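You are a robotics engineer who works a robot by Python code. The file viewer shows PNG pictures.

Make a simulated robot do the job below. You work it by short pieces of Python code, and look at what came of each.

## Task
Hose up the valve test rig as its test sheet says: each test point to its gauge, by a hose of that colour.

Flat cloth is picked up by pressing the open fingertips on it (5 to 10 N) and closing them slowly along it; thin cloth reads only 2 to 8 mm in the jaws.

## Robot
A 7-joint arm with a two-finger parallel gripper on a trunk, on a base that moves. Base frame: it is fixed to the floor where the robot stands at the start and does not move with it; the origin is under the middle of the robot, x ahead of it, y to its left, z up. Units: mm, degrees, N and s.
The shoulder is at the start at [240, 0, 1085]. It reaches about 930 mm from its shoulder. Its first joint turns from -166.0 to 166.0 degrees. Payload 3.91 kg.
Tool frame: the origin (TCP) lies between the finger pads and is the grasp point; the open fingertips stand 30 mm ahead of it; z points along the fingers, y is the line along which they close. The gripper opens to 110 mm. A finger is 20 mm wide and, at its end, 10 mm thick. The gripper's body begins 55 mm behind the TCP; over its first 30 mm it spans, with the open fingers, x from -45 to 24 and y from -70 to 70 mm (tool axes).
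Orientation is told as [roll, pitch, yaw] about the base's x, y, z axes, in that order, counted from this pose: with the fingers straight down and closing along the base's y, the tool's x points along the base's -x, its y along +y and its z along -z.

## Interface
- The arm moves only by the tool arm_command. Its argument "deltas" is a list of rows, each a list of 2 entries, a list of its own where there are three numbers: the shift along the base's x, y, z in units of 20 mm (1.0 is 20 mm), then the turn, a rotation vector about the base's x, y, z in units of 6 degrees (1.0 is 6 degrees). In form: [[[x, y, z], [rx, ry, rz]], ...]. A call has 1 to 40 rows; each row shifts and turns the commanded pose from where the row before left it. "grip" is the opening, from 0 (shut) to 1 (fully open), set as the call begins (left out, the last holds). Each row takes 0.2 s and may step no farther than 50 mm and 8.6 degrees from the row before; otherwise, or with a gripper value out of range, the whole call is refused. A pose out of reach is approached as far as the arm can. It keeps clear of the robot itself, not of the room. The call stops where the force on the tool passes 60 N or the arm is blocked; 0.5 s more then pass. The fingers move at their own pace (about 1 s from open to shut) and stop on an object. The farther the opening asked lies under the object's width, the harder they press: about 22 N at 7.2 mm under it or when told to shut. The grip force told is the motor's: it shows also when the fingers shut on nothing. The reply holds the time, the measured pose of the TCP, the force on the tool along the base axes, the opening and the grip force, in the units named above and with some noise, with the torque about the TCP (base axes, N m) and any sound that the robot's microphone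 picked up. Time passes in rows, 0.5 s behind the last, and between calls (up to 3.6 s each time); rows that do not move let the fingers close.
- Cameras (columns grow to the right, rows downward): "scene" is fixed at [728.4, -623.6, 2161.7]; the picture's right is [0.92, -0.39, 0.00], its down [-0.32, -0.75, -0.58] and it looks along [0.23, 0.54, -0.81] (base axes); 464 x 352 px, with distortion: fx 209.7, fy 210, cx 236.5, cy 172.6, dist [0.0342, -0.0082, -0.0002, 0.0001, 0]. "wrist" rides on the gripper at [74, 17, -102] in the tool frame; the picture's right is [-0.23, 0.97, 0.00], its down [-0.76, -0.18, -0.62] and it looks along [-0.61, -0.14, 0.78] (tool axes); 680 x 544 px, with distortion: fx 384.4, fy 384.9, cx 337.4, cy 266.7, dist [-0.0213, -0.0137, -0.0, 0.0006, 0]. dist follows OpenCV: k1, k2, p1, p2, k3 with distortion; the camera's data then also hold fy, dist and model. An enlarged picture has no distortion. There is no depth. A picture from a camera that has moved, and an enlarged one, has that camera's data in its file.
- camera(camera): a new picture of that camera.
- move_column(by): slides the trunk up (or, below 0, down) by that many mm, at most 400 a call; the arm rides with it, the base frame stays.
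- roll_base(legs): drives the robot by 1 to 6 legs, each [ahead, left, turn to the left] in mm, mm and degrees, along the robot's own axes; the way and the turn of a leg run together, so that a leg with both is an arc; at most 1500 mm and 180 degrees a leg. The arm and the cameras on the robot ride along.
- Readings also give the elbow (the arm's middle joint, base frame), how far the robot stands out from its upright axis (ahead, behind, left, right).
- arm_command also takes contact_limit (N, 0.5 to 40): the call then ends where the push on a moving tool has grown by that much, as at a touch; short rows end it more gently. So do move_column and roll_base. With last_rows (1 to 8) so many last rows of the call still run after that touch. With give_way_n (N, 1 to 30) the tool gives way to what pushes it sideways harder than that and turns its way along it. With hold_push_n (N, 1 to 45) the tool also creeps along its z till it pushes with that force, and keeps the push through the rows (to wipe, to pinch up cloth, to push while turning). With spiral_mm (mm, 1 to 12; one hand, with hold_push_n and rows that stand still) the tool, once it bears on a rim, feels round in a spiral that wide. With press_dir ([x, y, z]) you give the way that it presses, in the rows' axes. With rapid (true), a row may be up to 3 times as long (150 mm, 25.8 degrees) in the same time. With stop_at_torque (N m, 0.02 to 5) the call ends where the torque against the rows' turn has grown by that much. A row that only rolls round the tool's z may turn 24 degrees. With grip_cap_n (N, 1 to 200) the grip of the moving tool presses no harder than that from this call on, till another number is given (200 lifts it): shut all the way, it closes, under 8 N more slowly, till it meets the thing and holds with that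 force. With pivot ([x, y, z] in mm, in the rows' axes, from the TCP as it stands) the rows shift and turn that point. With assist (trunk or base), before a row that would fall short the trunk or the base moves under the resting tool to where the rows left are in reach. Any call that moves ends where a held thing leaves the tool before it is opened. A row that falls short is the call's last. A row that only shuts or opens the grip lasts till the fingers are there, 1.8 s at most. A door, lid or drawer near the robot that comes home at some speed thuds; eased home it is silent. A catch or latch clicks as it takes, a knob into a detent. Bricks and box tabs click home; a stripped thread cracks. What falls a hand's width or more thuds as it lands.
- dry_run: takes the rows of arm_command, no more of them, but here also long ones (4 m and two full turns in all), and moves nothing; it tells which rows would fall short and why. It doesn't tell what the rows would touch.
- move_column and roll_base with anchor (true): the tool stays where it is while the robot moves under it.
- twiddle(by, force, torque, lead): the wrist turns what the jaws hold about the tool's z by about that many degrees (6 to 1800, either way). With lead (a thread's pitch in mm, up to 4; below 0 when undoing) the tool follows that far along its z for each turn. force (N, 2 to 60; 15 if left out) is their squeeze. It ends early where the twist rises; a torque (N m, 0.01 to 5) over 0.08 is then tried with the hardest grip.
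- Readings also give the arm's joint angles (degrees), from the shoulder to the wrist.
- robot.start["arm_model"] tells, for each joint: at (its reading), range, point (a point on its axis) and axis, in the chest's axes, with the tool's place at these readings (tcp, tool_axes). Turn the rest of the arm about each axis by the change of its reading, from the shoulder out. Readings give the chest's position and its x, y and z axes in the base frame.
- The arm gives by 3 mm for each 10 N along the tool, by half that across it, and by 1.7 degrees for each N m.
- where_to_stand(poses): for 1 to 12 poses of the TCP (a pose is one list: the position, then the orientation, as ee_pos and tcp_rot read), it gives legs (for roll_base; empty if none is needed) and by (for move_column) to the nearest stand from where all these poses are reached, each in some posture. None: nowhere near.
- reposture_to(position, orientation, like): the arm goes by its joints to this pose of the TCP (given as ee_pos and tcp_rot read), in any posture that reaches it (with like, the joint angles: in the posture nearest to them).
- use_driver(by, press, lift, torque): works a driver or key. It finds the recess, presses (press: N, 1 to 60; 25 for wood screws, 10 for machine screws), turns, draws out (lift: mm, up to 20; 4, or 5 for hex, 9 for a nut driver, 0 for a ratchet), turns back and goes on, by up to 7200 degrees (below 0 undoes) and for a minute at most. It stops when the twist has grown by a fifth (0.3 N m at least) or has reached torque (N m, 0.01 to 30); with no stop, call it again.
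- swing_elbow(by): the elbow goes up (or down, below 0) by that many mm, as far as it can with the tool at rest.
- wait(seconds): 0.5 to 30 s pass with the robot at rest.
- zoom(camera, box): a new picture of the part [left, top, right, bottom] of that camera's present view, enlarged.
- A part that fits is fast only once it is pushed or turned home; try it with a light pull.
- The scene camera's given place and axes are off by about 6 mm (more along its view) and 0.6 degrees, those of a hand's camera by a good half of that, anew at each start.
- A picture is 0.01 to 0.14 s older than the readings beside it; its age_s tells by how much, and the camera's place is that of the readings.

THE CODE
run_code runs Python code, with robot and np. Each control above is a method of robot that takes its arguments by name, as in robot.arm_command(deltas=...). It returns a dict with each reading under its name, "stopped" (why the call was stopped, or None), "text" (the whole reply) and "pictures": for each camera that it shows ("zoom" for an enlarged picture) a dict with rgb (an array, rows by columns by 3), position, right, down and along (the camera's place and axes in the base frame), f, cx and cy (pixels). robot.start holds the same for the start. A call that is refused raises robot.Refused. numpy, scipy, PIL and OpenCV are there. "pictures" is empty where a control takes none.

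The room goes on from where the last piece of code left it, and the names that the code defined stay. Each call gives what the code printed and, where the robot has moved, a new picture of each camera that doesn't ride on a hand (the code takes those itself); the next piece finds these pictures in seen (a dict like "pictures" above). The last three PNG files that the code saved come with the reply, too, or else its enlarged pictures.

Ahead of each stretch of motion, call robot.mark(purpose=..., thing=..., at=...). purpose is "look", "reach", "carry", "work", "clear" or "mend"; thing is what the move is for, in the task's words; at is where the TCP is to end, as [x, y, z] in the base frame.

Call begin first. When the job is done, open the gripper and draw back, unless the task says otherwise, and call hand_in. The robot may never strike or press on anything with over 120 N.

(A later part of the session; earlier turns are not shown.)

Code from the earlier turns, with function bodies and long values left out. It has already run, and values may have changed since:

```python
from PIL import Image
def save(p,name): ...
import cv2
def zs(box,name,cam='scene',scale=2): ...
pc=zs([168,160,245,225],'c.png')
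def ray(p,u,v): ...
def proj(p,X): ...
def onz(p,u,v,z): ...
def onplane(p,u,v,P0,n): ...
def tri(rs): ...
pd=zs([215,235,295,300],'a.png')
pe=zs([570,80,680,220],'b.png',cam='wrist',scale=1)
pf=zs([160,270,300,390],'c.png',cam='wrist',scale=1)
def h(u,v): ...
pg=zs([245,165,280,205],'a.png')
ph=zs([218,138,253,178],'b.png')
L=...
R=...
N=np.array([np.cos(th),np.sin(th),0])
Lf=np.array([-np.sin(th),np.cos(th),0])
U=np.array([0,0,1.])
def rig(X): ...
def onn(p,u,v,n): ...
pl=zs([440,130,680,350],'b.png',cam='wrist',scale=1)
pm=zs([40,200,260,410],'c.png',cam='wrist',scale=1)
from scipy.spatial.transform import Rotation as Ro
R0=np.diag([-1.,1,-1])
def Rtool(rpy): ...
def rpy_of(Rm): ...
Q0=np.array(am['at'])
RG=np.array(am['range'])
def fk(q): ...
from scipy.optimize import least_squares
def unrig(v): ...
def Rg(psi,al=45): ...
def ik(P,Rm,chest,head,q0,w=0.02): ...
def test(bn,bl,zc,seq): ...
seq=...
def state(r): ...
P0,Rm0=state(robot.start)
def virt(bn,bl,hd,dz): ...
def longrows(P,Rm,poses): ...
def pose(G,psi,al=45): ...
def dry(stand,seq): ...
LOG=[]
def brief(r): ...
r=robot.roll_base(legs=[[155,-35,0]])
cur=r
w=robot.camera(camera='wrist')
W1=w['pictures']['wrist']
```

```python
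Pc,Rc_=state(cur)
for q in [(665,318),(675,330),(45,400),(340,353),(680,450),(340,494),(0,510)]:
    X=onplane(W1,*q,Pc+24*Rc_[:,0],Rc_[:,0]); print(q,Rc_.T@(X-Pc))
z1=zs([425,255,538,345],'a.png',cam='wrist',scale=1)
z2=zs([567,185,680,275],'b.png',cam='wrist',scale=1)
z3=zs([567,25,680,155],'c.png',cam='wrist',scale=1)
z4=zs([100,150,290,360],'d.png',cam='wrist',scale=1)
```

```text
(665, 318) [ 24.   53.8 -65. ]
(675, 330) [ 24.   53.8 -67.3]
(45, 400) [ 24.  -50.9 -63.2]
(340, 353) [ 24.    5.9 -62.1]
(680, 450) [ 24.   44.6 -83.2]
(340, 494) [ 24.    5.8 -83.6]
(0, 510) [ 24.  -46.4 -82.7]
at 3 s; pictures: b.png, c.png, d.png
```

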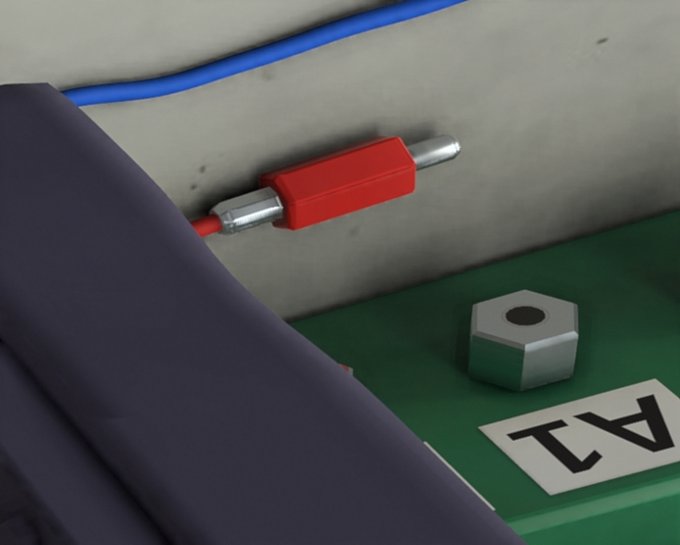

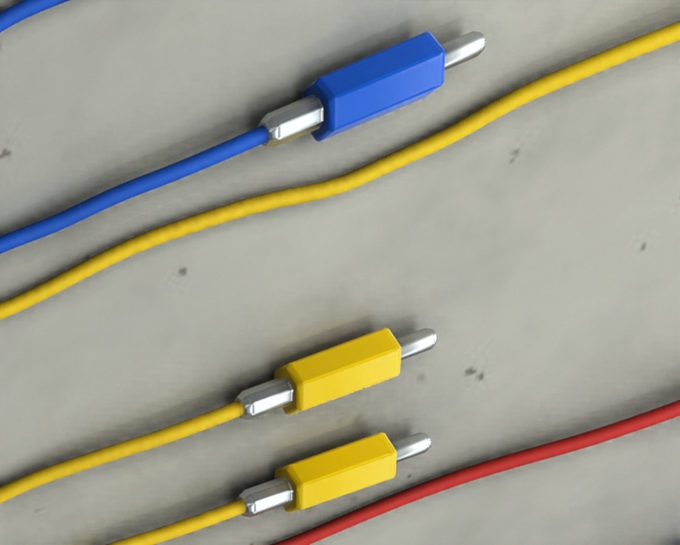

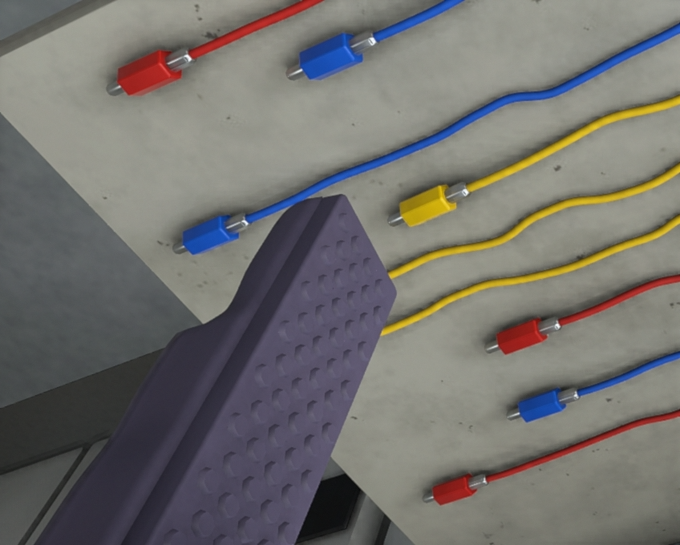

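View /workdir/runs/start0/a.png

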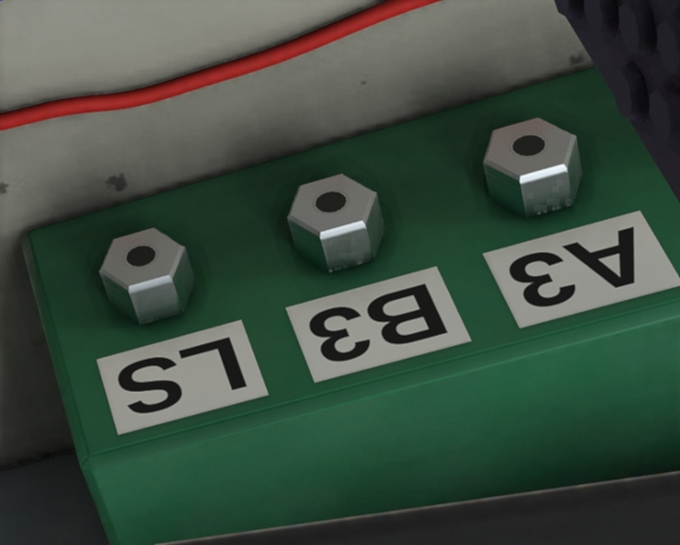

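```python
from scipy.special import comb
GZ=22.0
def Rpar(psi,al,rho=0.):
    return Ro.from_euler('z',psi,degrees=True).as_matrix()@Ro.from_euler('x',rho,degrees=True).as_matrix()@Ro.from_euler('y',-al,degrees=True).as_matrix()@R0
def par_of(r):
    P,Rm=state(r); a=Ro.from_matrix(Rm@R0.T).as_euler('ZXY',degrees=True)
    return np.r_[rig(P+GZ*Rm[:,2]),a[0],-a[2],a[1]]
def pose_of(v):
    Rm=Rpar(*v[3:6]); return unrig(v[:3])-GZ*Rm[:,2],Rm
def bez(ctrl,t):
    n=len(ctrl)-1; return sum(comb(n,i)*(1-t)**(n-i)*t**i*np.array(c,float) for i,c in enumerate(ctrl))
def plan(ctrl,step=40.,turn=7.5,minrows=2,start=None):
    """ctrl: Bezier control poses (n,l,z,psi,al,rho) after the present one; eased rows"""
    c=[par_of(cur) if start is None else start]+[np.r_[x,np.zeros(6-len(x))] for x in ctrl]
    ts=np.linspace(0,1,121); ps=[pose_of(bez(c,t)) for t in ts]
    s=np.r_[0,np.cumsum([max(np.linalg.norm(b[0]-a[0])/step,Ro.from_matrix(b[1]@a[1].T).magnitude()*180/np.pi/turn,1e-9) for a,b in zip(ps,ps[1:])])]
    n=max(minrows,int(np.ceil(s[-1])))
    while True:
        wgt=np.array([min(1,(i+1)/2.5,(n-i)/3.0) for i in range(n)])
        if wgt.sum()>=s[-1]*max(wgt) or n>=40: break
        n+=1
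    u=np.cumsum(wgt)/wgt.sum()*s[-1]
    vs=[bez(c,np.interp(x,s,ts)) for x in u]
    return longrows(*ps[0],[pose_of(v) for v in vs]),vs
def cmd(rows,**kw):
    global cur
    r=robot.arm_command(deltas=rows,**kw); cur=r; LOG.append(r['text']); brief(r); return r
def go(ctrl,step=40.,turn=7.5,minrows=2,check=True,**kw):
    rows,vs=plan(ctrl,step,turn,minrows)
    if check:
        d=robot.dry_run(deltas=rows)
        if 'every row is in reach' not in d['text']: raise RuntimeError(d['text'])
    return cmd(rows,**kw)
def mark(purpose,thing,v): robot.mark(purpose=purpose,thing=thing,at=[round(float(x),1) for x in pose_of(np.r_[v,np.zeros(6-len(v))])[0]])
def wp(name=None):
    p=robot.camera(camera='wrist')['pictures']['wrist']
    if name: save(p,name)
    return p
# store sharp enlargements of the present view for calibration
def tiles(nx=3,ny=2,ymax=400):
    out=[]
    for j in range(ny):
        for i in range(nx):
            out.append(robot.zoom(camera='wrist',box=[int(i*680/nx),int(j*ymax/ny),int((i+1)*680/nx),int((j+1)*ymax/ny)])['pictures']['zoom'])
    return out
T1=tiles()
print(par_of(cur))
mark('reach','left plug of the red hose nearest the rig',(1031,33,890,100,45))
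go([(880,-70,1110,20,45)],grip=36/110)
W2=wp('a.png'); T2=tiles(); S2=cur
```

```text
[ 658.1 -272.2 1269.    -0.1   -0.     0. ]
t 5.7 G [ 881.5  -69.6 1110.1] rpy [0.1, -45.0, 19.6] F [-0.4  0.4  0.1] w 35.5 0.0 J [-79.  96.  72. 131. 117.  86. 107.] el [ 544.  213. 1206.] stop None
    ["joints allow a turn about the tool's z of: [70.0, -300.0]"]
at 6 s; pictures: scene, a.png
```

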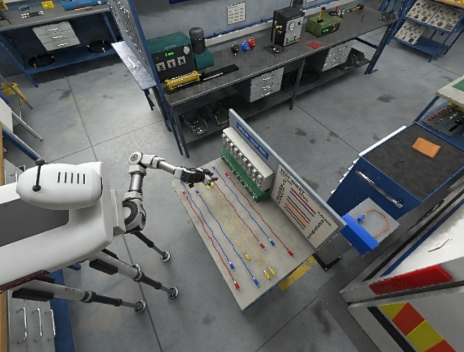

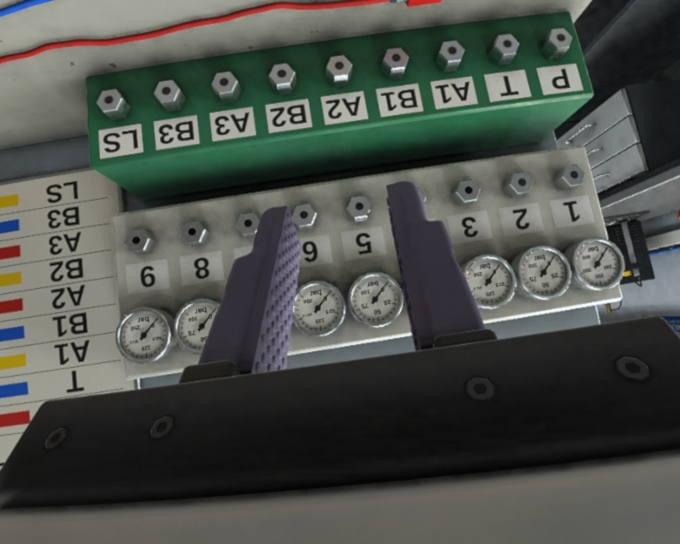

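```python
from scipy import ndimage as ndi
def zat(u,v,mag=6,cam='wrist'):
    W,H=(680,544) if cam=='wrist' else (464,352)
    w,hh=W/mag/2,H/mag/2
    u=min(max(u,w),W-w); v=min(max(v,hh),H-hh)
    return robot.zoom(camera=cam,box=[int(round(u-w)),int(round(v-hh)),int(round(u+w)),int(round(v+hh))])['pictures']['zoom']
def hole_in(p,uv,rad):
    g=ndi.gaussian_filter(p['rgb'].astype(float).mean(2),1.0)
    u,v=int(round(uv[0])),int(round(uv[1])); R_=int(rad*2.2)
    x0,y0=max(u-R_,0),max(v-R_,0); s=g[y0:v+R_,x0:u+R_]
    yy,xx=np.mgrid[:s.shape[0],:s.shape[1]]
    sm=ndi.gaussian_filter(s,rad/3); sm[np.hypot(xx+x0-u,yy+y0-v)>rad*1.0]=1e9
    j,i=np.unravel_index(sm.argmin(),sm.shape)
    dd=np.hypot(xx-i,yy-j); lo=np.median(s[dd<rad*0.4]); hi=np.median(s[(dd>rad*1.25)&(dd<rad*1.6)])
    lab,_=ndi.label(s<(lo+hi)/2); m=ndi.binary_fill_holes(lab==lab[j,i])
    cs,_=cv2.findContours(m.astype(np.uint8),cv2.RETR_EXTERNAL,cv2.CHAIN_APPROX_NONE)
    e=cv2.fitEllipse(max(cs,key=len))
    return np.array([xx[m].mean()+x0,yy[m].mean()+y0]),e[1],(lo,hi)
def crop(p,uv,r=70,mk=True,sz=140):
    im=p['rgb'].copy()
    if mk: cv2.drawMarker(im,(int(round(uv[0])),int(round(uv[1]))),(255,0,255),cv2.MARKER_CROSS,8,1)
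    return cv2.resize(cv2.getRectSubPix(im,(2*r,2*r),(float(uv[0]),float(uv[1]))),(sz,sz))
TPN=['P','T','A1','B1','A2','B2','A3','B3','LS']
px={'P':(560,40),'T':(507,46),'A1':(453,52),'B1':(397,59),'A2':(340,66),'B2':(282,74),'A3':(224,83),'B3':(167,92),'LS':(109,101),
'G1':(574,174),'G2':(522,181),'G3':(468,190),'G5':(358,207),'G6':(303,215),'G7':(246,223),'G8':(192,232),'G9':(136,240)}
OBS=[]; cr=[]
for k,(u,v) in px.items():
    p=zat(u,v); o,d=ray(W2,u,v); q=proj(p,o+300*d)[0]
    c,e,lh=hole_in(p,q,22); print(k,c,np.round(e,1),np.round(lh)); OBS.append((k,'w',p,c)); cr.append(crop(p,c))
cr.append(cr[0]*0)
Image.fromarray(np.vstack([np.hstack(cr[i*6:i*6+6]) for i in range(3)])).save('a.png')
```

```text
P [336.9 235.2] [41.1 46.9] [ 34. 106.]
T [335.6 264.7] [43.  48.6] [ 35. 110.]
A1 [331.2 267.7] [44.5 49.6] [ 30. 103.]
B1 [332.  267.8] [45.1 49.8] [29. 86.]
A2 [334.6 271.6] [46.2 51. ] [32. 99.]
B2 [340.2 272.4] [46.5 51.3] [ 34. 110.]
A3 [342.7 269.2] [46.2 51.1] [29. 97.]
B3 [339.6 268.9] [45.6 50.8] [ 33. 108.]
LS [345.9 271. ] [43.9 50. ] [25. 86.]
G1 [334.8 279.6] [42.3 46.4] [26. 89.]
G2 [336.  281.9] [43.8 47.4] [31. 90.]
G3 [341.1 274.2] [45.1 48.1] [12. 94.]
G5 [347.6 268.9] [46.8 49. ] [21. 93.]
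G6 [345.3 271.1] [47.2 49.3] [24. 87.]
G7 [353.  273.9] [46.7 49.3] [10. 83.]
G8 [342.  271.9] [46.  49.2] [ 6. 72.]
G9 [344.1 275.2] [45.2 49.2] [ 8. 74.]
at 6 s; pictures: a.png
```

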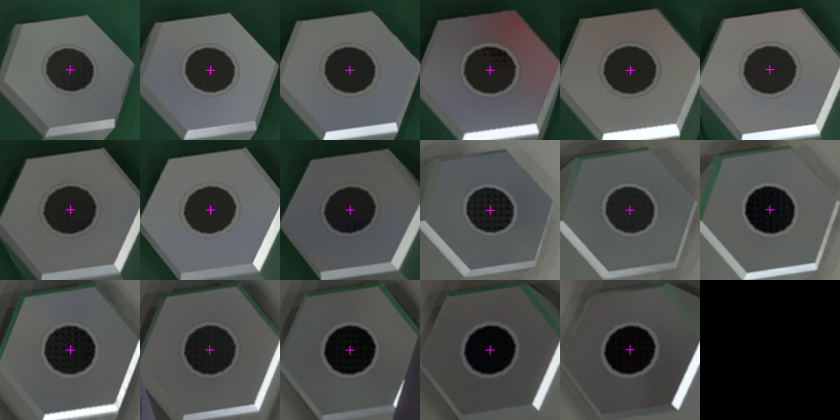

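```python
for k,p,q,rad in [('LS',z1,(141,256),12),('B3',z1,(330,202),13),('A3',z1,(529,145),13),('A1',z2,(525,315),13)]:
    c,e,lh=hole_in(p,q,rad); print(k,c,np.round(e,1)); OBS.append((k,'w',p,c))
for k,p,q in [('h1Lt',pe,(554,121)),('h3Lt',pe,(382,410)),('h4Rt',pf,(297,298)),('h9Lt',z2,(460,145)),('h3Lt',z3,(486,41)),('h5Lt',z3,(437,336)),('h6Lt',z3,(431,440)),
   ('h1Rt',z4,(107,90)),('h2Rt',z4,(287,75)),('h3Rt',z4,(174,249)),('h4Rt',z4,(388,221)),('h7Rt',z4,(486,349)),('h8Rt',z4,(507,417)),('h9Rt',z4,(423,497)),('h6Rt',pf,(102,494))]:
    OBS.append((k,'wr',p,np.array(q,float)))
for k in L:
    OBS.append((k[:2]+'Lt','s',pc,np.array(h(*L[k][0])))); OBS.append((k[:2]+'Rt','s',pd,np.array(h(*R[k][0]))))
for k,q in [('LS',(287,590)),('B3',(211,490)),('A3',(135,394)),('B2',(62,302)),('G9',(376,384)),('G8',(291,283)),('G7',(209,186)),('G6',(131,92))]: OBS.append((k,'s',pg,np.array(h(*q))))
for k,q in [('P',(211,358)),('T',(272,440)),('A1',(336,520)),('B1',(401,604)),('G1',(254,141)),('G2',(321,221)),('G3',(389,301)),('G4',(459,386)),('G5',(532,476)),('G6',(608,567))]: OBS.append((k,'s',ph,np.array(h(*q))))
def corr(p,e):
    """camera data with mounting error e (shift, rotvec deg; in camera axes)"""
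    A=np.stack([p['right'],p['down'],p['along']],1); q=dict(p)
    q['position']=p['position']+A@e[:3]; B=A@Ro.from_rotvec(e[3:],degrees=True).as_matrix()
    q['right'],q['down'],q['along']=B[:,0],B[:,1],B[:,2]; return q
def portpos(g,k):
    thh=np.radians(g[0]); n=np.array([np.cos(thh),np.sin(thh),0]); l=np.array([-np.sin(thh),np.cos(thh),0])
    if k in TPN: return unrig(g[1:4])-(TPN.index(k)-4)*g[7]*l
    return unrig(g[4:7])-(int(k[1])-5)*g[7]*l
PORTS=TPN+['G%d'%i for i in range(1,10)]
def BA(verbose=True):
    global EW,ES,GP,PTS,ZP
    free=sorted({o[0] for o in OBS if o[0] not in PORTS})
    init=[]
    for k in free:
        o=[o for o in OBS if o[0]==k][0]; init+=list(onz(o[2],*o[3],890))
    x0=np.r_[np.zeros(12),10.6,1067,-33,910,1098,-33,1028,51,890,init]
    def f(x,rep=False):
        ew,es,g,zp=x[:6],x[6:12],x[12:20],x[20]; P_={k:x[21+3*i:24+3*i] for i,k in enumerate(free)}
        res=[ew[:3]/np.array([2.5,2.5,3.5]),ew[3:]/0.3,es[:3]/np.array([5,5,8]),es[3:]/0.5]
        res.append([(P_[k][2]-zp)/0.4 for k in free if k[0]=='h'])
        out=[]
        for k,c,p,uv in OBS:
            X=portpos(g,k) if k in PORTS else P_[k]
            q=corr(p,es if c=='s' else ew); dist=np.dot(X-q['position'],q['along'])
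            emm=(proj(q,X)[0]-uv)*dist/p['f']; res.append(emm/{'w':0.3,'wr':0.7,'s':1.5}[c]); out.append((k,c,emm))
        return out if rep else np.concatenate(res)
    s=least_squares(f,x0); x=s.x; sd=np.sqrt(np.diag(np.linalg.inv(s.jac.T@s.jac)))
    EW,ES,GP,ZP=x[:6],x[6:12],x[12:20],x[20]; PTS={k:x[21+3*i:24+3*i] for i,k in enumerate(free)}
    with np.printoptions(precision=2):
        print('EW',EW,sd[:6]); print('ES',ES); print('rig',GP,sd[12:20]); print('zp',ZP,sd[20])
        o=f(x,True)
        for c in('w','wr','s'): print(c,np.sqrt(np.mean([e@e for k,cc,e in o if cc==c])))
        if verbose: print([(k,np.round(e,1).tolist()) for k,c,e in o if c=='w'])
BA()
for k in PTS: print(k,rig(PTS[k]))
```

```text
LS [140.5 255.5] [18.7 27.8]
B3 [330.3 201.5] [19.3 29.7]
A3 [528.3 145.1] [19.4 31.1]
A1 [524.9 315.3] [18.5 38.6]
EW [ 0.3  -2.09  3.76  0.08  0.05 -0.47] [2.07 1.55 0.93 0.15 0.12 0.04]
ES [ -0.83  -2.18 -24.97  -0.1    0.03   0.32]
rig [  10.03 1060.56  -41.48  925.79 1089.92  -41.79 1048.48   51.81] [0.11 1.52 2.3  1.55 1.26 2.31 1.47 0.11]
zp 890.1386258250575 1.540181762181065
w 0.05181449969177967
wr 0.32450388850288625
s 0.6143484691404273
[('P', [-0.0, 0.0]), ('T', [-0.0, 0.1]), ('A1', [0.0, 0.0]), ('B1', [0.0, 0.0]), ('A2', [0.1, -0.0]), ('B2', [0.0, -0.0]), ('A3', [0.0, 0.0]), ('B3', [0.0, -0.1]), ('LS', [-0.1, -0.1]), ('G1', [0.0, 0.0]), ('G2', [-0.0, -0.0]), ('G3', [-0.0, -0.0]), ('G5', [-0.0, -0.0]), ('G6', [-0.0, 0.0]), ('G7', [0.0, 0.0]), ('G8', [-0.0, -0.0]), ('G9', [-0.0, 0.0]), ('LS', [-0.1, 0.1]), ('B3', [-0.0, 0.0]), ('A3', [-0.0, 0.0]), ('A1', [0.1, -0.1])]
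h1Lt [696.3  97.7 890.1]
h1Rt [ 683.  -648.7  890.1]
h2Lt [722.2 194.3 890.1]
h2Rt [ 715.2 -551.1  890.2]
h3Lt [777.2  55.5 890.1]
h3Rt [ 782.1 -691.2  890.1]
h4Lt [793.9 189.  890.1]
h4Rt [ 816.9 -556.3  890.1]
h5Lt [861.   47.3 890.1]
h5Rt [ 851.5 -698.5  890.1]
h6Lt [896.7  47.1 890.1]
h6Rt [ 886.8 -699.4  890.2]
h7Lt [915.3 189.1 890.1]
h7Rt [ 929.7 -556.2  890.1]
h8Lt [981.6 169.1 890.1]
h8Rt [ 990.8 -576.1  890.2]
h9Lt [1031.    65.5  890.2]
h9Rt [1040.8 -680.4  890.1]
at 6 s; pictures: none, as the robot has not moved
```

```python
f1=zat(285,222); f2=zat(395,200); save(f1,'a.png'); save(f2,'b.png')
pn=zs([110,140,230,230],'c.png')
```

```text
at 6 s; pictures: a.png, b.png, c.png
```

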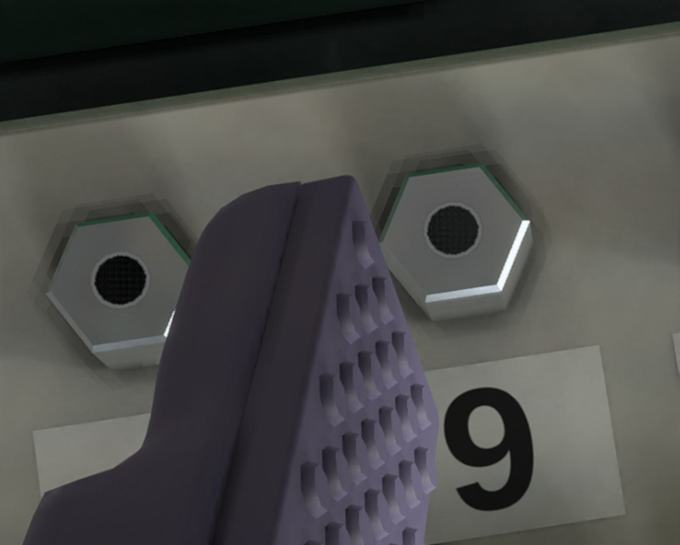

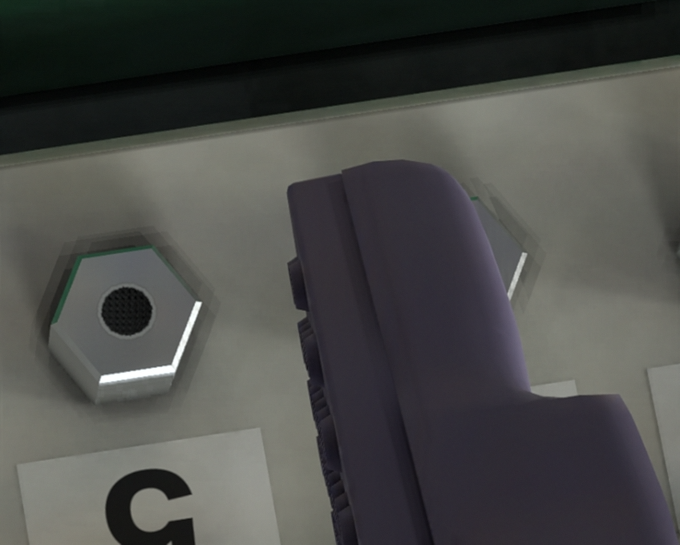

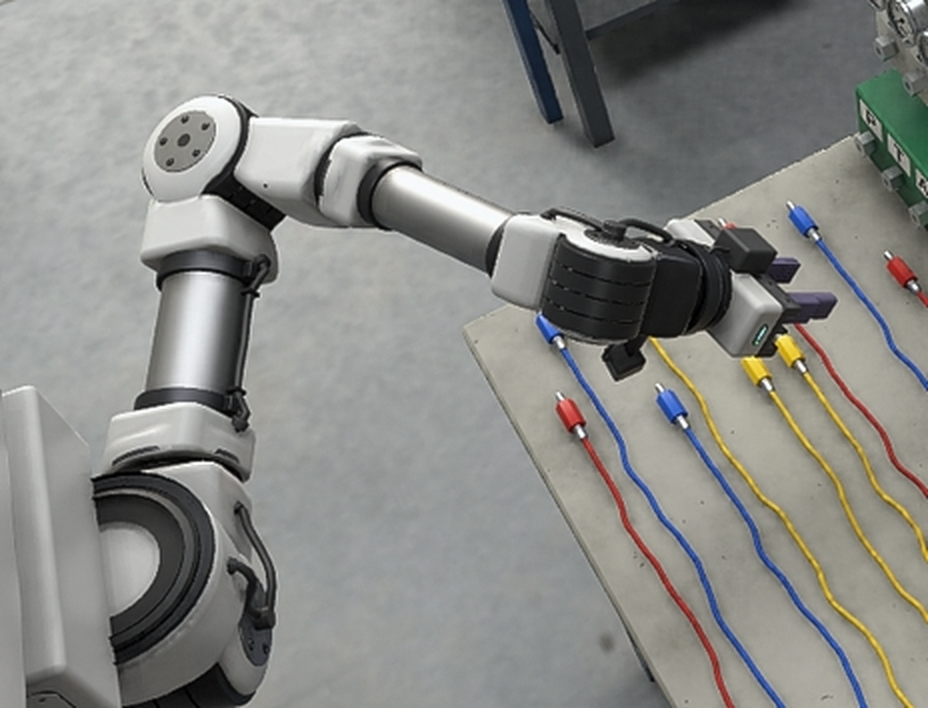

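```python
th=np.radians(10.03); N=np.array([np.cos(th),np.sin(th),0]); Lf=np.array([-np.sin(th),np.cos(th),0])
FOBS=[(f1,S2,(351,176),1,-1,35.5),(f2,S2,(288,186),1,1,35.5),(pl,robot.start,(168,90),1,1,110),(pm,robot.start,(465,64),1,-1,110),(pl,robot.start,(166,208),-1,1,110),(pm,robot.start,(516,162),-1,-1,110)]
def BA(verbose=True):
    global EW,ES,GP,PTS,ZP,FG
    free=sorted({o[0] for o in OBS if o[0] not in PORTS})
    init=[]
    for k in free:
        o=[o for o in OBS if o[0]==k][0]; init+=list(onz(o[2],*o[3],890))
    x0=np.r_[np.zeros(12),10.03,1061,-31,926,1090,-31,1048,51.8,890,10,0.7,27,init]
    def f(x,rep=False):
        ew,es,g,zp,fg=x[:6],x[6:12],x[12:20],x[20],x[21:24]; P_={k:x[24+3*i:27+3*i] for i,k in enumerate(free)}
        res=[ew[:3]/np.array([2.5,2.5,3.5]),ew[3:]/0.3,es[:3]/np.array([5,5,12]),es[3:]/0.5,[(fg[0]-10)/1,(fg[1]-0.7)/0.5,(fg[2]-29)/3]]
        res.append([(P_[k][2]-zp)/0.4 for k in free if k[0]=='h'])
        out=[]
        for k,c,p,uv in OBS:
            X=portpos(g,k) if k in PORTS else P_[k]
            q=corr(p,es if c=='s' else ew); dist=np.dot(X-q['position'],q['along'])
            emm=(proj(q,X)[0]-uv)*dist/p['f']; res.append(emm/{'w':0.3,'wr':0.7,'s':1.5}[c]); out.append((k,c,emm))
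        for p,st,uv,sx,sy,w in FOBS:
            P,Rm=state(st); X=P+Rm@np.array([sx*fg[0],sy*(w/2+fg[1]),fg[2]])
            q=corr(p,ew); dist=np.dot(X-q['position'],q['along'])
            emm=(proj(q,X)[0]-uv)*dist/p['f']; res.append(emm/0.3); out.append(('f','f',emm))
        return out if rep else np.concatenate(res)
    s=least_squares(f,x0); x=s.x; sd=np.sqrt(np.diag(np.linalg.inv(s.jac.T@s.jac)))
    EW,ES,GP,ZP,FG=x[:6],x[6:12],x[12:20],x[20],x[21:24]; PTS={k:x[24+3*i:27+3*i] for i,k in enumerate(free)}
    with np.printoptions(precision=2):
        print('EW',EW,sd[:6]); print('ES',ES); print('rig',GP,sd[12:20]); print('zp',ZP,sd[20],'finger',FG,sd[21:24])
        o=f(x,True)
        for c in('w','wr','s','f'): print(c,np.sqrt(np.mean([e@e for k,cc,e in o if cc==c])))
        if verbose: print([(k,np.round(e,1).tolist()) for k,c,e in o if c in('w','f')])
BA()
for k in PTS: print(k,rig(PTS[k]))
def cw(p): return corr(p,EW)
def cs(p): return corr(p,ES)
print('h9L tip, ferrule',rig(onz(cw(z2),460,145,ZP)),rig(onz(cw(z2),218,222,ZP)))
print('h3L tip, ferrule',rig(onz(cw(z3),486,41,ZP)),rig(onz(cw(z3),266,132,ZP)))
print('h3L top-face corners',[rig(onz(cw(z3),*q,ZP+8.5)) for q in [(443,55),(444,97),(334,133),(333,95)]])
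print('block foot',rig(onz(cw(z2),295,322,ZP-8.5)),rig(onz(cw(z2),678,212,ZP-8.5)))
print('block top',onn(cw(z1),90,458,1075),onn(cw(z1),678,310,1075))
print('A1 hex',[onn(cw(z2),*q,GP[1]) for q in [(524,290),(578,306),(577,333),(525,347),(471,332),(473,305)]])
for q in [(665,318),(45,400),(340,353),(680,450),(340,494)]:
    for xx in (18,24):
        X=onplane(cw(W1),*q,Pc+xx*Rc_[:,0],Rc_[:,0]); print(q,Rc_.T@(X-Pc),end=' ')
    print()
```

```text
EW [ 0.93 -3.85  2.41  0.2  -0.16 -0.43] [0.22 0.82 0.63 0.13 0.07 0.04]
ES [ -1.43  -2.03 -27.37  -0.17   0.01   0.49]
rig [   9.87 1059.52  -31.03  923.08 1089.27  -31.16 1045.93   51.91] [0.07 1.29 0.41 0.7  1.11 0.36 0.54 0.11]
zp 888.3781606101425 1.125991344143338 finger [ 9.63  0.88 28.4 ] [0.15 0.26 1.04]
w 0.06505004080497027
wr 0.32770229917326527
s 0.6060389884023856
f 0.5576108408792391
[('P', [-0.0, -0.1]), ('T', [-0.0, 0.0]), ('A1', [0.0, -0.0]), ('B1', [0.0, 0.0]), ('A2', [0.1, -0.0]), ('B2', [0.0, 0.0]), ('A3', [0.0, 0.1]), ('B3', [0.0, -0.0]), ('LS', [-0.0, 0.0]), ('G1', [0.0, -0.0]), ('G2', [-0.0, -0.0]), ('G3', [-0.0, -0.0]), ('G5', [-0.0, -0.0]), ('G6', [-0.0, 0.0]), ('G7', [0.0, 0.0]), ('G8', [0.0, -0.0]), ('G9', [0.0, 0.1]), ('LS', [-0.1, -0.1]), ('B3', [-0.1, -0.1]), ('A3', [-0.1, 0.0]), ('A1', [0.1, 0.1]), ('f', [0.7, -0.5]), ('f', [0.5, -0.4]), ('f', [-0.2, 0.4]), ('f', [-0.5, 0.3]), ('f', [-0.3, -0.1]), ('f', [-0.3, 0.2])]
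h1Lt [693.4 105.2 888.3]
h1Rt [ 685.4 -643.   888.4]
h2Lt [718.3 202.5 888.4]
h2Rt [ 717.1 -544.8  888.4]
h3Lt [774.4  63.6 888.3]
h3Rt [ 785.2 -684.8  888.4]
h4Lt [790.1 197.6 888.4]
h4Rt [ 819.2 -549.2  888.4]
h5Lt [858.4  56.1 888.4]
h5Rt [ 854.8 -691.5  888.4]
h6Lt [894.   56.1 888.4]
h6Rt [ 890.3 -692.2  888.4]
h7Lt [911.8 198.5 888.4]
h7Rt [ 932.  -548.   888.4]
h8Lt [978.4 178.9 888.4]
h8Rt [ 993.3 -567.4  888.4]
h9Lt [1028.1   75.3  888.4]
h9Rt [1044.2 -671.7  888.4]
h9L tip, ferrule [1028.1   75.3  888.4] [1029.2   17.6  888.4]
h3L tip, ferrule [775.1  64.2 888.4] [775.3   6.5 888.4]
h3L top-face corners [array([771. ,  48.3, 896.9]), array([782.5,  49.2, 896.9]), array([780.2,  20.5, 896.9]), array([769.6,  20. , 896.9])]
block foot [1080.6   42.   879.9] [1081.3  136.2  879.9]
block top [1075.  -267.2  974.3] [1075.  -119.1  976.8]
A1 hex [array([1059.5,   77.6,  914.3]), array([1059.5,   83.4,  925.2]), array([1059.5,   77.9,  934.2]), array([1059.5,   66.4,  933.9]), array([1059.5,   60. ,  923.6]), array([1059.5,   65.7,  914.4])]
(665, 318) [ 18.   60.8 -54.3] (665, 318) [ 24.   56.3 -59. ] 
(45, 400) [ 18.  -59.5 -53.3] (45, 400) [ 24.  -51.2 -58.1] 
(340, 353) [ 18.    5.4 -51.5] (340, 353) [ 24.    6.8 -56.5] 
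(680, 450) [ 18.   50.1 -75.4] (680, 450) [ 24.   46.7 -77.9] 
(340, 494) [ 18.    5.4 -76.3] (340, 494) [ 24.    6.8 -78.6]
at 6 s; pictures: none, as the robot has not moved
```

```python
GT=np.array([1.7,0,26.2]); AL=42.
def par_of(r):
    P,Rm=state(r); a=Ro.from_matrix(Rm@R0.T).as_euler('ZXY',degrees=True)
    return np.r_[rig(P+Rm@GT),a[0],-a[2],a[1]]
def pose_of(v):
    Rm=Rpar(*v[3:6]); return unrig(v[:3])-Rm@GT,Rm
def brief(r):
    print('t',r['time_s'],'G',par_of(r),'F',rig(r['force']),'w',r['width'],r['grip_force'],'J',np.round(r['joint angles']),'el',rig(r['elbow']).round(),'stop',r['stopped'])
    extra=[l for l in r['text'].split('\n') if not l.split(':')[0] in('time_s','ee_pos','tcp_rot','force','moment','width','grip_force','joint angles','elbow','trunk travel left (down, up)','robot x, y, heading','stands out','chest position','chest axes',"joints allow a turn about the tool's z of")]
    if extra: print('   ',extra)
mark('reach','left plug of the red hose nearest the rig',(1028.6,46,889,80,AL,-4))
go([(985,0,1020,65,AL,-2),(1018,30,930,80,AL,-4)],grip=38/110)
W3=wp('a.png'); S3=cur
q=proj(cw(W3),unrig((1028.6,46,ZP)))[0]; print(q)
z5=zat(*q,mag=3); save(z5,'b.png')
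pn=zs([190,140,267,199],'c.png')
```

```text
t 8.2 G [1016.8   30.2  929.7   80.5   41.9   -3.9] F [0.3 0.1 0.9] w 37.6 0.0 J [-52.  87.  94.  86. 133. 100.  66.] el [ 671.  111. 1129.] stop None
[324.2 143.9]
at 8 s; pictures: scene, a.png, b.png, c.png
```

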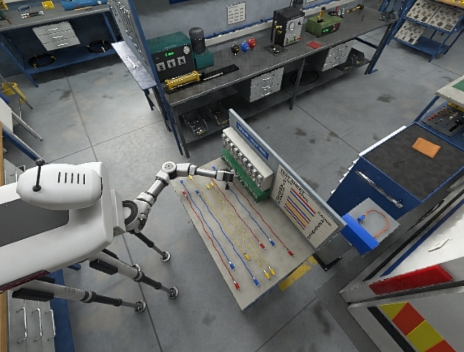

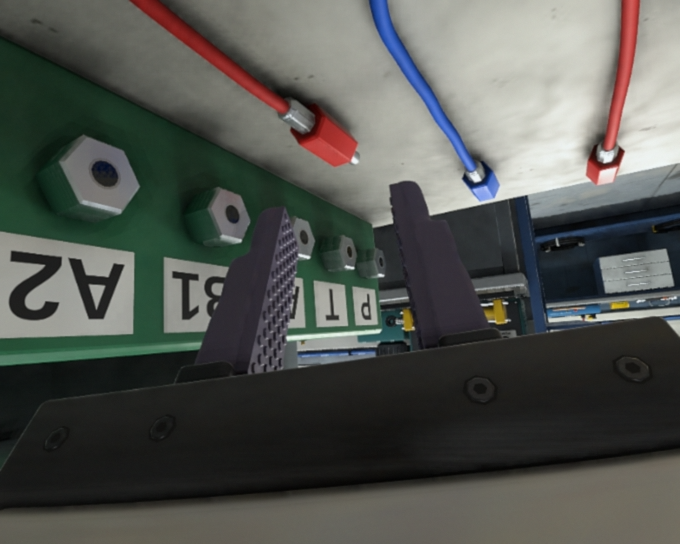

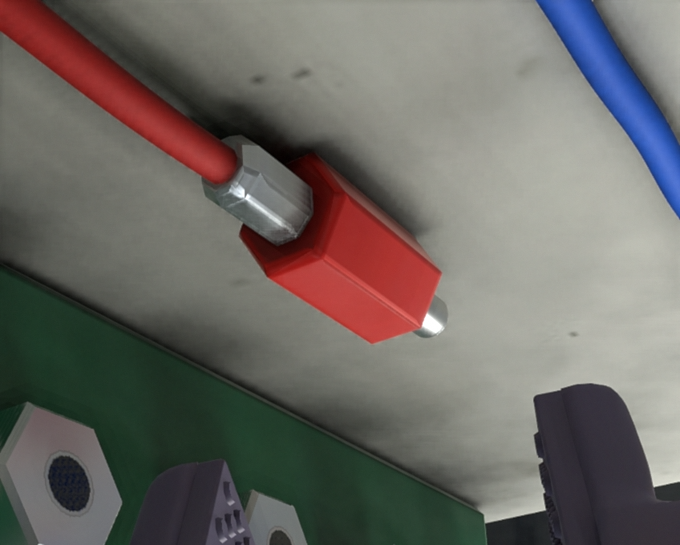

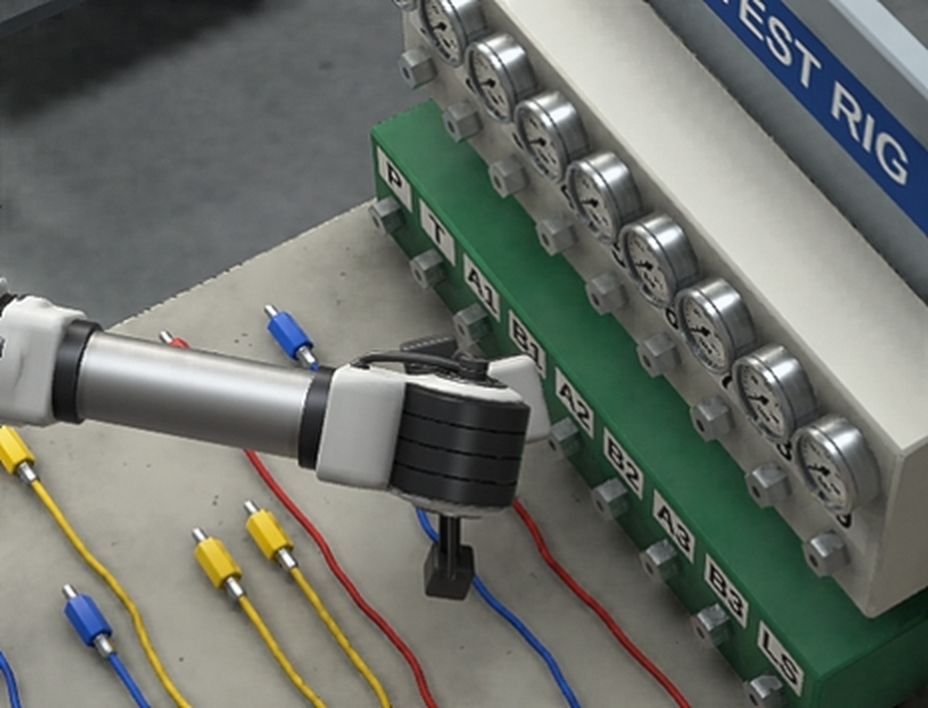

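```python
def addports(W,names):
    cr=[]
    for k in names:
        X=portpos(GP,k); q=proj(cw(W),X)[0]; dist=np.linalg.norm(X-W['position'])
        mag=float(np.clip(dist/60,2,6)); p=zat(*q,mag=mag); q2=proj(cw(p),X)[0]
        c,e,lh=hole_in(p,q2,3.6*p['f']/dist); print(k,'pred',q2,'found',c,np.round(e,1),'mm',np.round((c-q2)*dist/p['f'],2)); OBS.append((k,'w',p,c)); cr.append(crop(p,c))
    return cr
cr=addports(W3,['A2','B1'])
Image.fromarray(np.hstack(cr)).save('a.png')
BA(False)
def hexpt(c,psi,rad,half,k,e,roll=0,pitch=0):
    Rm=Ro.from_euler('ZYX',[psi,-pitch,roll],degrees=True).as_matrix(); a=np.radians(60*k)
    return unrig(c)+Rm@np.array([e*half,rad*np.cos(a),rad*np.sin(a)])
ob=[(z5,(268,276),2,-1),(z5,(372,343),2,1),(z5,(421,327),1,1),(z5,(323,253),1,-1),(z5,(442,273),0,1),(z5,(240,233),3,-1),(z5,(312,153),5,-1),
    (z2,(293,228),2,-1),(z2,(415,189),2,1),(z2,(290,199),1,-1),(z2,(414,166),1,1),(z2,(400,137),0,1)]
def f(x): return np.concatenate([(proj(cw(p),hexpt(x[:3],x[3],x[4],x[5],k,e))[0]-q)*np.linalg.norm(unrig(x[:3])-p['position'])/p['f'] for p,q,k,e in ob])
s=least_squares(f,[1028,46,888,101,11,14.5]); print(s.x,s.fun)
```

```text
A2 pred [266.8 280. ] found [254.  257.6] [48.  65.6] mm [-2.1 -3.7]
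B1 pred [343.8 274.5] found [337.6 255.4] [35.1 53.3] mm [-1. -3.]
EW [ 1.37 -2.07  1.41  0.35 -0.36 -0.42] [0.18 0.52 0.31 0.04 0.04 0.04]
ES [ -1.44  -1.4  -33.34  -0.16   0.08   0.56]
rig [   9.74 1061.19  -31.72  921.67 1090.88  -31.9  1046.06   52.3 ] [0.06 0.45 0.34 0.62 0.53 0.29 0.53 0.07]
zp 887.7993015580466 1.0803961463183307 finger [ 9.56  0.65 26.  ] [0.15 0.24 0.91]
w 0.4717354735877113
wr 0.3836445712383529
s 0.5784680717560903
f 0.56614897614254
[1027.7   44.9  887.3   99.7    8.8   14.5] [-0.1 -0.1 -0.4  0.4 -0.5  0.5 -0.5  0.5 -0.6  0.8 -0.2  0.4  0.1  0.3 -0.8 -0.7 -0.6  0.1  0.5  0.1  0.4 -1.3 -0.5 -1.1]
at 8 s; pictures: a.png
```

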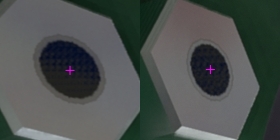

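```python
ps=[wp() for i in range(5)]
with np.printoptions(precision=4):
    for p in ps+[z5]+[o[2] for o in OBS[-2:]]: print(p['position'],p['along'],p['right'])
    P,Rm=state(cur); print(P+Rm@np.array([74,17,-102]))
    for p,st in [(W1,None),(W2,S2),(W3,S3)]:
        P,Rm=state(st) if st else (Pc,Rc_)
        print(Rm.T@(p['position']-P),Rm.T@p['along'],Rm.T@p['right'])
print(cur['text'])
BA(True)
```

```text
[953.2  71.9 976.2] [ 0.3122  0.935  -0.1681] [-0.9403  0.3293  0.0858]
[953.2  71.9 976.2] [ 0.3122  0.935  -0.1681] [-0.9403  0.3293  0.0858]
[953.2  71.9 976.2] [ 0.3122  0.935  -0.1681] [-0.9403  0.3293  0.0858]
[953.2  71.9 976.2] [ 0.3122  0.935  -0.1681] [-0.9403  0.3293  0.0858]
[953.2  71.9 976.2] [ 0.3122  0.935  -0.1681] [-0.9403  0.3293  0.0858]
[953.2  71.9 976.2] [ 0.3122  0.935  -0.1681] [-0.9403  0.3293  0.0858]
[953.2  71.9 976.2] [ 0.3122  0.935  -0.1681] [-0.9403  0.3293  0.0858]
[953.2  71.9 976.2] [ 0.3122  0.935  -0.1681] [-0.9403  0.3293  0.0858]
[952.9622  72.6073 975.5194]
[  73.1297   16.9724 -102.6   ] [-0.6069 -0.1425  0.7819] [-0.2283  0.9736  0.0002]
[  73.3446   14.1616 -102.7357] [-0.6083 -0.1393  0.7815] [-0.2262  0.9741 -0.0025]
[  74.0523   16.6022 -102.9269] [-0.6055 -0.141   0.7832] [-0.2281  0.9736 -0.0011]
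time_s: 8.2
ee_pos: [991.9, 191.0, 950.3]
tcp_rot: [-5.3, -41.8, 84.0]
force: [0.3, 0.2, 0.9]
moment: [-0.01, 0.06, 0.01]
width: 37.6
grip_force: 0.0
joint angles: [-52.5, 86.6, 93.9, 85.8, 132.9, 100.0, 66.5]
elbow: [641.2, 226.3, 1129.3]
joints allow a turn about the tool's z of: [110.0, -260.0]
trunk travel left (down, up): [-670.0, 13.0]
robot x, y, heading: [152.2, -33.6, 0.1]
stands out: [886.0, 340.0, 340.0, 340.0]
chest position: [292.9, -33.9, 1154.4]
chest axes: [[1.0, -0.0019, 0.0001], [0.0019, 1.0, -0.0001], [-0.0001, 0.0001, 1.0]]
EW [ 1.37 -2.07  1.41  0.35 -0.36 -0.42] [0.18 0.52 0.31 0.04 0.04 0.04]
ES [ -1.44  -1.4  -33.34  -0.16   0.08   0.56]
rig [   9.74 1061.19  -31.72  921.67 1090.88  -31.9  1046.06   52.3 ] [0.06 0.45 0.34 0.62 0.53 0.29 0.53 0.07]
zp 887.7993015580466 1.0803961463183307 finger [ 9.56  0.65 26.  ] [0.15 0.24 0.91]
w 0.4717354735877113
wr 0.3836445712383529
s 0.5784680717560903
f 0.56614897614254
[('P', [-0.5, -0.3]), ('T', [-0.5, -0.2]), ('A1', [-0.4, -0.2]), ('B1', [-0.3, -0.2]), ('A2', [-0.1, -0.3]), ('B2', [-0.1, -0.2]), ('A3', [0.1, -0.2]), ('B3', [0.2, -0.2]), ('LS', [0.3, -0.2]), ('G1', [0.1, -0.0]), ('G2', [-0.0, -0.0]), ('G3', [-0.0, -0.0]), ('G5', [-0.1, -0.0]), ('G6', [-0.1, 0.0]), ('G7', [-0.0, 0.0]), ('G8', [0.0, -0.0]), ('G9', [0.1, 0.0]), ('LS', [-0.6, 0.2]), ('B3', [-0.4, 0.2]), ('A3', [-0.2, 0.3]), ('A1', [1.0, 0.3]), ('A2', [0.9, 0.8]), ('B1', [-0.2, 0.6]), ('f', [0.9, -0.5]), ('f', [0.4, -0.4]), ('f', [-0.0, 0.3]), ('f', [-0.4, 0.3]), ('f', [-0.1, -0.2]), ('f', [-0.2, 0.2])]
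at 8 s; pictures: none, as the robot has not moved
```

```python
for i in range(4):
    r=robot.wait(seconds=0.5); p=zat(103,173,mag=3); P,Rm=state(r)
    c,e,lh=hole_in(p,proj(cw(p),portpos(GP,'A2'))[0],30)
    with np.printoptions(precision=2): print(r['time_s'],r['ee_pos'],r['tcp_rot'],p['position'],Rm.T@(p['position']-P),np.round(p['along']*100,2),c,r['robot x, y, heading'],r['chest position'],r['joint angles'])
cur=r
```

```text
8.7 [990.2, 191.4, 951.2] [-5.3, -41.8, 83.9] [952.7  71.5 977. ] [  74.65   15.08 -103.19] [ 31.35  93.48 -16.68] [331.6 289.5] [152.2, -33.6, 0.1] [293.0, -34.0, 1154.4] [-52.6, 86.6, 93.9, 86.1, 132.9, 100.0, 66.4]
9.2 [990.2, 191.4, 951.2] [-5.3, -41.8, 83.9] [952.6  71.5 977.1] [  74.59   15.17 -103.28] [ 31.38  93.47 -16.7 ] [333.03 289.41] [152.2, -33.6, 0.1] [293.0, -34.0, 1154.4] [-52.6, 86.6, 93.9, 86.1, 132.9, 100.0, 66.4]
9.7 [990.2, 191.3, 951.2] [-5.3, -41.8, 83.9] [952.6  71.5 977.1] [  74.52   15.19 -103.21] [ 31.38  93.47 -16.7 ] [333.1 289.7] [152.2, -33.6, 0.1] [293.0, -34.0, 1154.4] [-52.6, 86.6, 93.9, 86.1, 132.9, 100.0, 66.4]
10.2 [990.2, 191.3, 951.2] [-5.3, -41.8, 83.9] [952.6  71.5 977.1] [  74.52   15.19 -103.21] [ 31.38  93.47 -16.7 ] [333.12 289.71] [152.2, -33.6, 0.1] [293.0, -34.0, 1154.4] [-52.6, 86.6, 93.9, 86.1, 132.9, 100.0, 66.4]
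at 10 s; pictures: scene, 086_zoom.png, 088_zoom.png, 090_zoom.png
```

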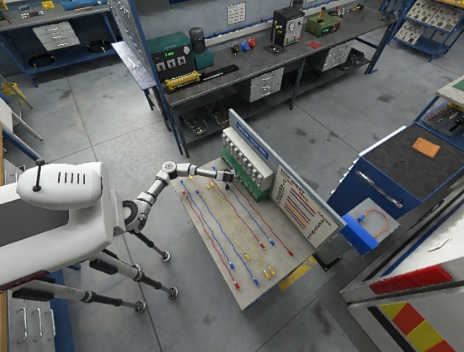

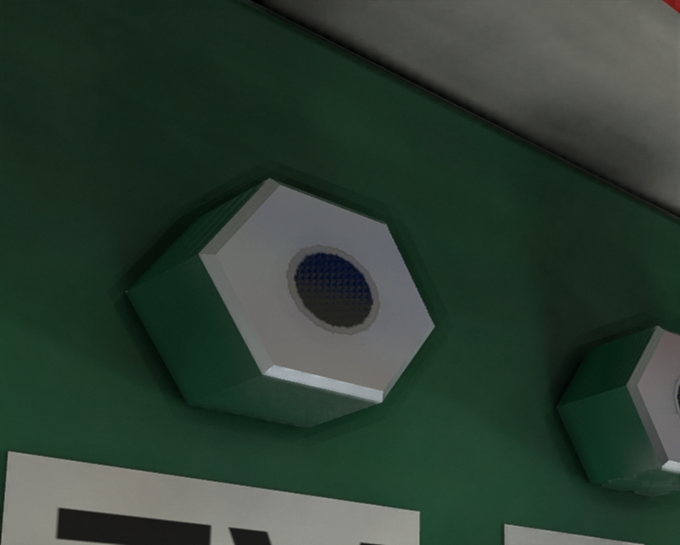

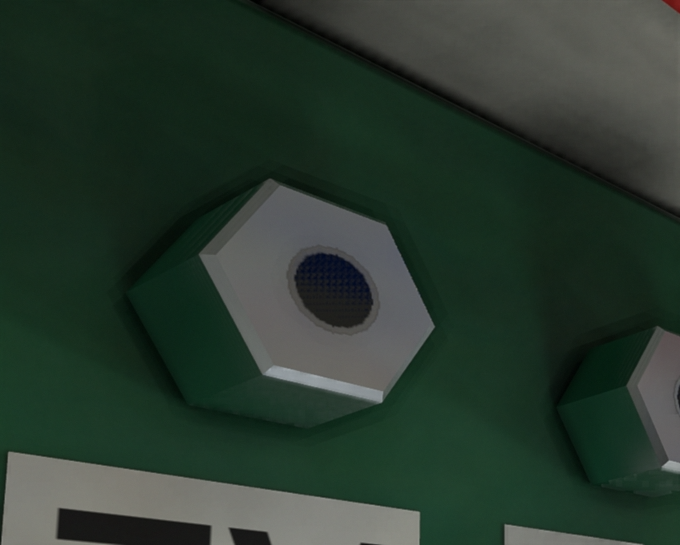

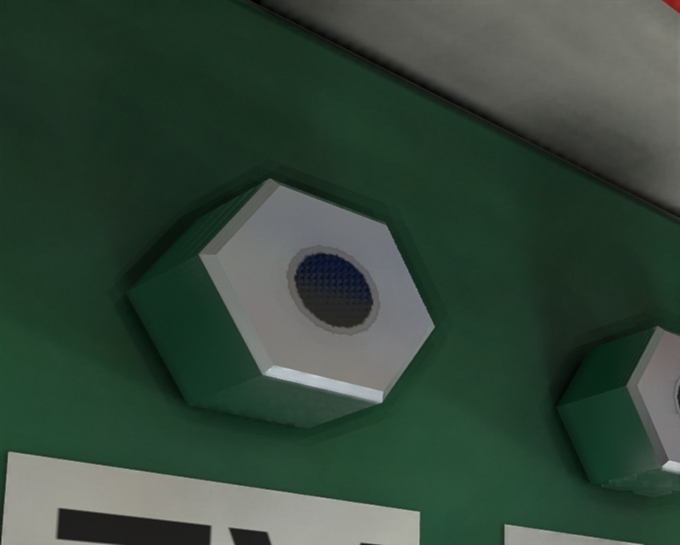

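```python
CP=np.array([73.9,16.8,-102.4]); CA=np.array([[-0.2268,0.9739,0.],[-0.7621,-0.1775,-0.6227],[-0.6065,-0.1412,0.7825]]).T
u_,_,vt=np.linalg.svd(CA); CA=u_@vt
def intool(p):
    q=dict(p); q['position']=CP.copy(); q['right'],q['down'],q['along']=CA[:,0],CA[:,1],CA[:,2]; return q
def vkey(p): return tuple(np.round(p['position']/4).astype(int))
def BA(verbose=True):
    global EW,ES,GP,PTS,ZP,FG,EV
    free=sorted({o[0] for o in OBS if o[0] not in PORTS}); views=[]
    vid=[]
    for o in OBS:
        if o[1]=='s': vid.append(-1); continue
        for i,v in enumerate(views):
            if np.linalg.norm(v-o[2]['position'])<0.5: break
        else: views.append(o[2]['position']); i=len(views)-1
        vid.append(i)
    init=[]
    for k in free:
        o=[o for o in OBS if o[0]==k][0]; init+=list(onz(o[2],*o[3],890))
    nf=24+len(init)
    x0=np.r_[np.zeros(12),10.03,1061,-31,926,1090,-31,1048,51.8,890,10,0.7,27,init,np.zeros(6*len(views))]
    def f(x,rep=False):
        ew,es,g,zp,fg=x[:6],x[6:12],x[12:20],x[20],x[21:24]; P_={k:x[24+3*i:27+3*i] for i,k in enumerate(free)}; ev=x[nf:].reshape(-1,6)
        res=[ew[:3]/np.array([2.5,2.5,3.5]),ew[3:]/0.3,es[:3]/np.array([5,5,12]),es[3:]/0.5,[(fg[0]-10)/1,(fg[1]-0.7)/0.5,(fg[2]-29)/2],(ev/np.array([1,1,1,.12,.12,.12])).ravel()]
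        res.append([(P_[k][2]-zp)/0.4 for k in free if k[0]=='h'])
        out=[]
        for (k,c,p,uv),i in zip(OBS,vid):
            X=portpos(g,k) if k in PORTS else P_[k]
            q=corr(p,es if c=='s' else ew+ev[i]); dist=np.dot(X-q['position'],q['along'])
            emm=(proj(q,X)[0]-uv)*dist/p['f']; res.append(emm/{'w':0.15,'wr':0.6,'s':1.2}[c]); out.append((k,c,emm))
        for p,st,uv,sx,sy,w in FOBS:
            X=np.array([sx*fg[0],sy*(w/2+fg[1]),fg[2]])
            q=corr(intool(p),ew); dist=np.dot(X-q['position'],q['along'])
            emm=(proj(q,X)[0]-uv)*dist/p['f']; res.append(emm/0.3); out.append(('f','f',emm))
        return out if rep else np.concatenate(res)
    s=least_squares(f,x0); x=s.x; sd=np.sqrt(np.diag(np.linalg.inv(s.jac.T@s.jac)))
    EW,ES,GP,ZP,FG=x[:6],x[6:12],x[12:20],x[20],x[21:24]; PTS={k:x[24+3*i:27+3*i] for i,k in enumerate(free)}; EV=x[nf:].reshape(-1,6)
    with np.printoptions(precision=2):
        print('EW',EW,sd[:6]); print('ES',ES); print('rig',GP,sd[12:20]); print('zp',ZP,sd[20],'finger',FG,sd[21:24]); print(EV)
        o=f(x,True)
        for c in('w','wr','s','f'): print(c,np.sqrt(np.mean([e@e for k,cc,e in o if cc==c])))
        if verbose: print([(k,np.round(e,1).tolist()) for k,c,e in o if c in('w','f')])
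BA()
def f(x): return np.concatenate([(proj(corr(p,EW+EV[3 if p is z5 else 1]),hexpt(x[:3],x[3],x[4],x[5],k,e))[0]-q)*np.linalg.norm(unrig(x[:3])-p['position'])/p['f'] for p,q,k,e in ob])
s=least_squares(f,[1028,46,888,101,11,14.5]); print(s.x,s.fun)
```

```text
EW [-0.75 -3.14  3.29  0.2  -0.1  -0.4 ] [0.33 0.85 0.96 0.12 0.11 0.08]
ES [  0.34  -2.45 -27.06  -0.23   0.     0.54]
rig [   9.89 1060.28  -32.73  922.37 1090.14  -32.82 1045.29   51.95] [0.12 1.25 0.93 1.38 1.27 0.97 1.27 0.13]
zp 888.2263471259809 1.8041783248372936 finger [ 9.73  0.86 28.58] [0.15 0.25 1.3 ]
[[-0.17 -0.62 -0.2   0.05 -0.04 -0.05]
 [-0.45 -0.23  0.41  0.   -0.01 -0.01]
 [ 0.11  0.22  0.16 -0.02  0.02  0.03]
 [ 0.27  0.92  0.38 -0.04  0.01 -0.01]]
w 0.03401719122354985
wr 0.13388889453071395
s 0.5415598616505277
f 0.17371682541797595
[('P', [-0.0, -0.0]), ('T', [-0.0, 0.0]), ('A1', [0.0, -0.0]), ('B1', [-0.0, 0.0]), ('A2', [0.0, -0.0]), ('B2', [0.0, 0.0]), ('A3', [-0.0, 0.1]), ('B3', [0.0, -0.0]), ('LS', [-0.0, -0.0]), ('G1', [0.0, 0.0]), ('G2', [-0.0, -0.0]), ('G3', [-0.0, -0.0]), ('G5', [-0.0, -0.0]), ('G6', [-0.0, 0.0]), ('G7', [0.0, 0.0]), ('G8', [0.0, -0.0]), ('G9', [0.0, 0.0]), ('LS', [-0.0, -0.0]), ('B3', [0.0, -0.0]), ('A3', [-0.0, 0.0]), ('A1', [0.0, 0.0]), ('A2', [0.0, 0.0]), ('B1', [-0.0, 0.0]), ('f', [0.1, -0.1]), ('f', [-0.1, -0.0]), ('f', [0.1, 0.2]), ('f', [-0.2, 0.0]), ('f', [-0.0, -0.2]), ('f', [0.1, 0.1])]
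[1028.    44.2  888.4  100.4    8.6   14.4] [ 0.2 -0.6  0.3 -0.1  0.   0.  -0.2 -0.1 -0.1  0.3  0.2 -0.1  0.3 -0.2 -0.4 -0.  -0.4  0.5  0.8  1.1  0.5 -0.6 -0.4 -0.1]
at 10 s; pictures: none, as the robot has not moved
```

```python
GT=np.array([2.9,0,26.8])
def tool_by_cam(p):
    A=np.stack([p['right'],p['down'],p['along']],1); u_,_,vt=np.linalg.svd(A); Rm=(u_@vt)@CA.T
    return p['position']-Rm@CP,Rm
def now(p=None):
    P,Rm=tool_by_cam(p or wp()); a=Ro.from_matrix(Rm@R0.T).as_euler('ZXY',degrees=True)
    return np.r_[rig(P+Rm@GT),a[0],-a[2],a[1]]
def sh(v): return [(unrig(v)/20).tolist(),[0,0,0]]
Z0=[[0,0,0],[0,0,0]]
st=now(); print(st,par_of(cur))
tg=np.array([1028.0,43.5,893,80,AL,-4])
rows,vs=plan([tg+[0,0,22,0,0,0],tg],step=6,start=st)
rows+= [sh((0,0,-1))]*9+[sh((0,0,1.5))]
print(len(rows),robot.dry_run(deltas=rows)['text'])
r=cmd(rows,contact_limit=3,last_rows=1); print(now())
W4=wp('a.png')
```

```text
[1016.2   28.8  929.7   80.4   41.9   -3.9] [1015.1   30.2  929.4   80.4   41.9   -3.9]
19 every row is in reach
t 14.8 G [1028.9   44.   889.8   79.9   41.9   -3.9] F [-0.9 -0.4 -0.5] w 37.6 0.0 J [-52.  84.  96.  82. 135.  96.  68.] el [ 672.  107. 1111.] stop None
    ['a touch in row 16; it went on from row 19']
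[1028.5   43.4  889.9   79.9   42.    -3.8]
at 15 s; pictures: scene, a.png
```

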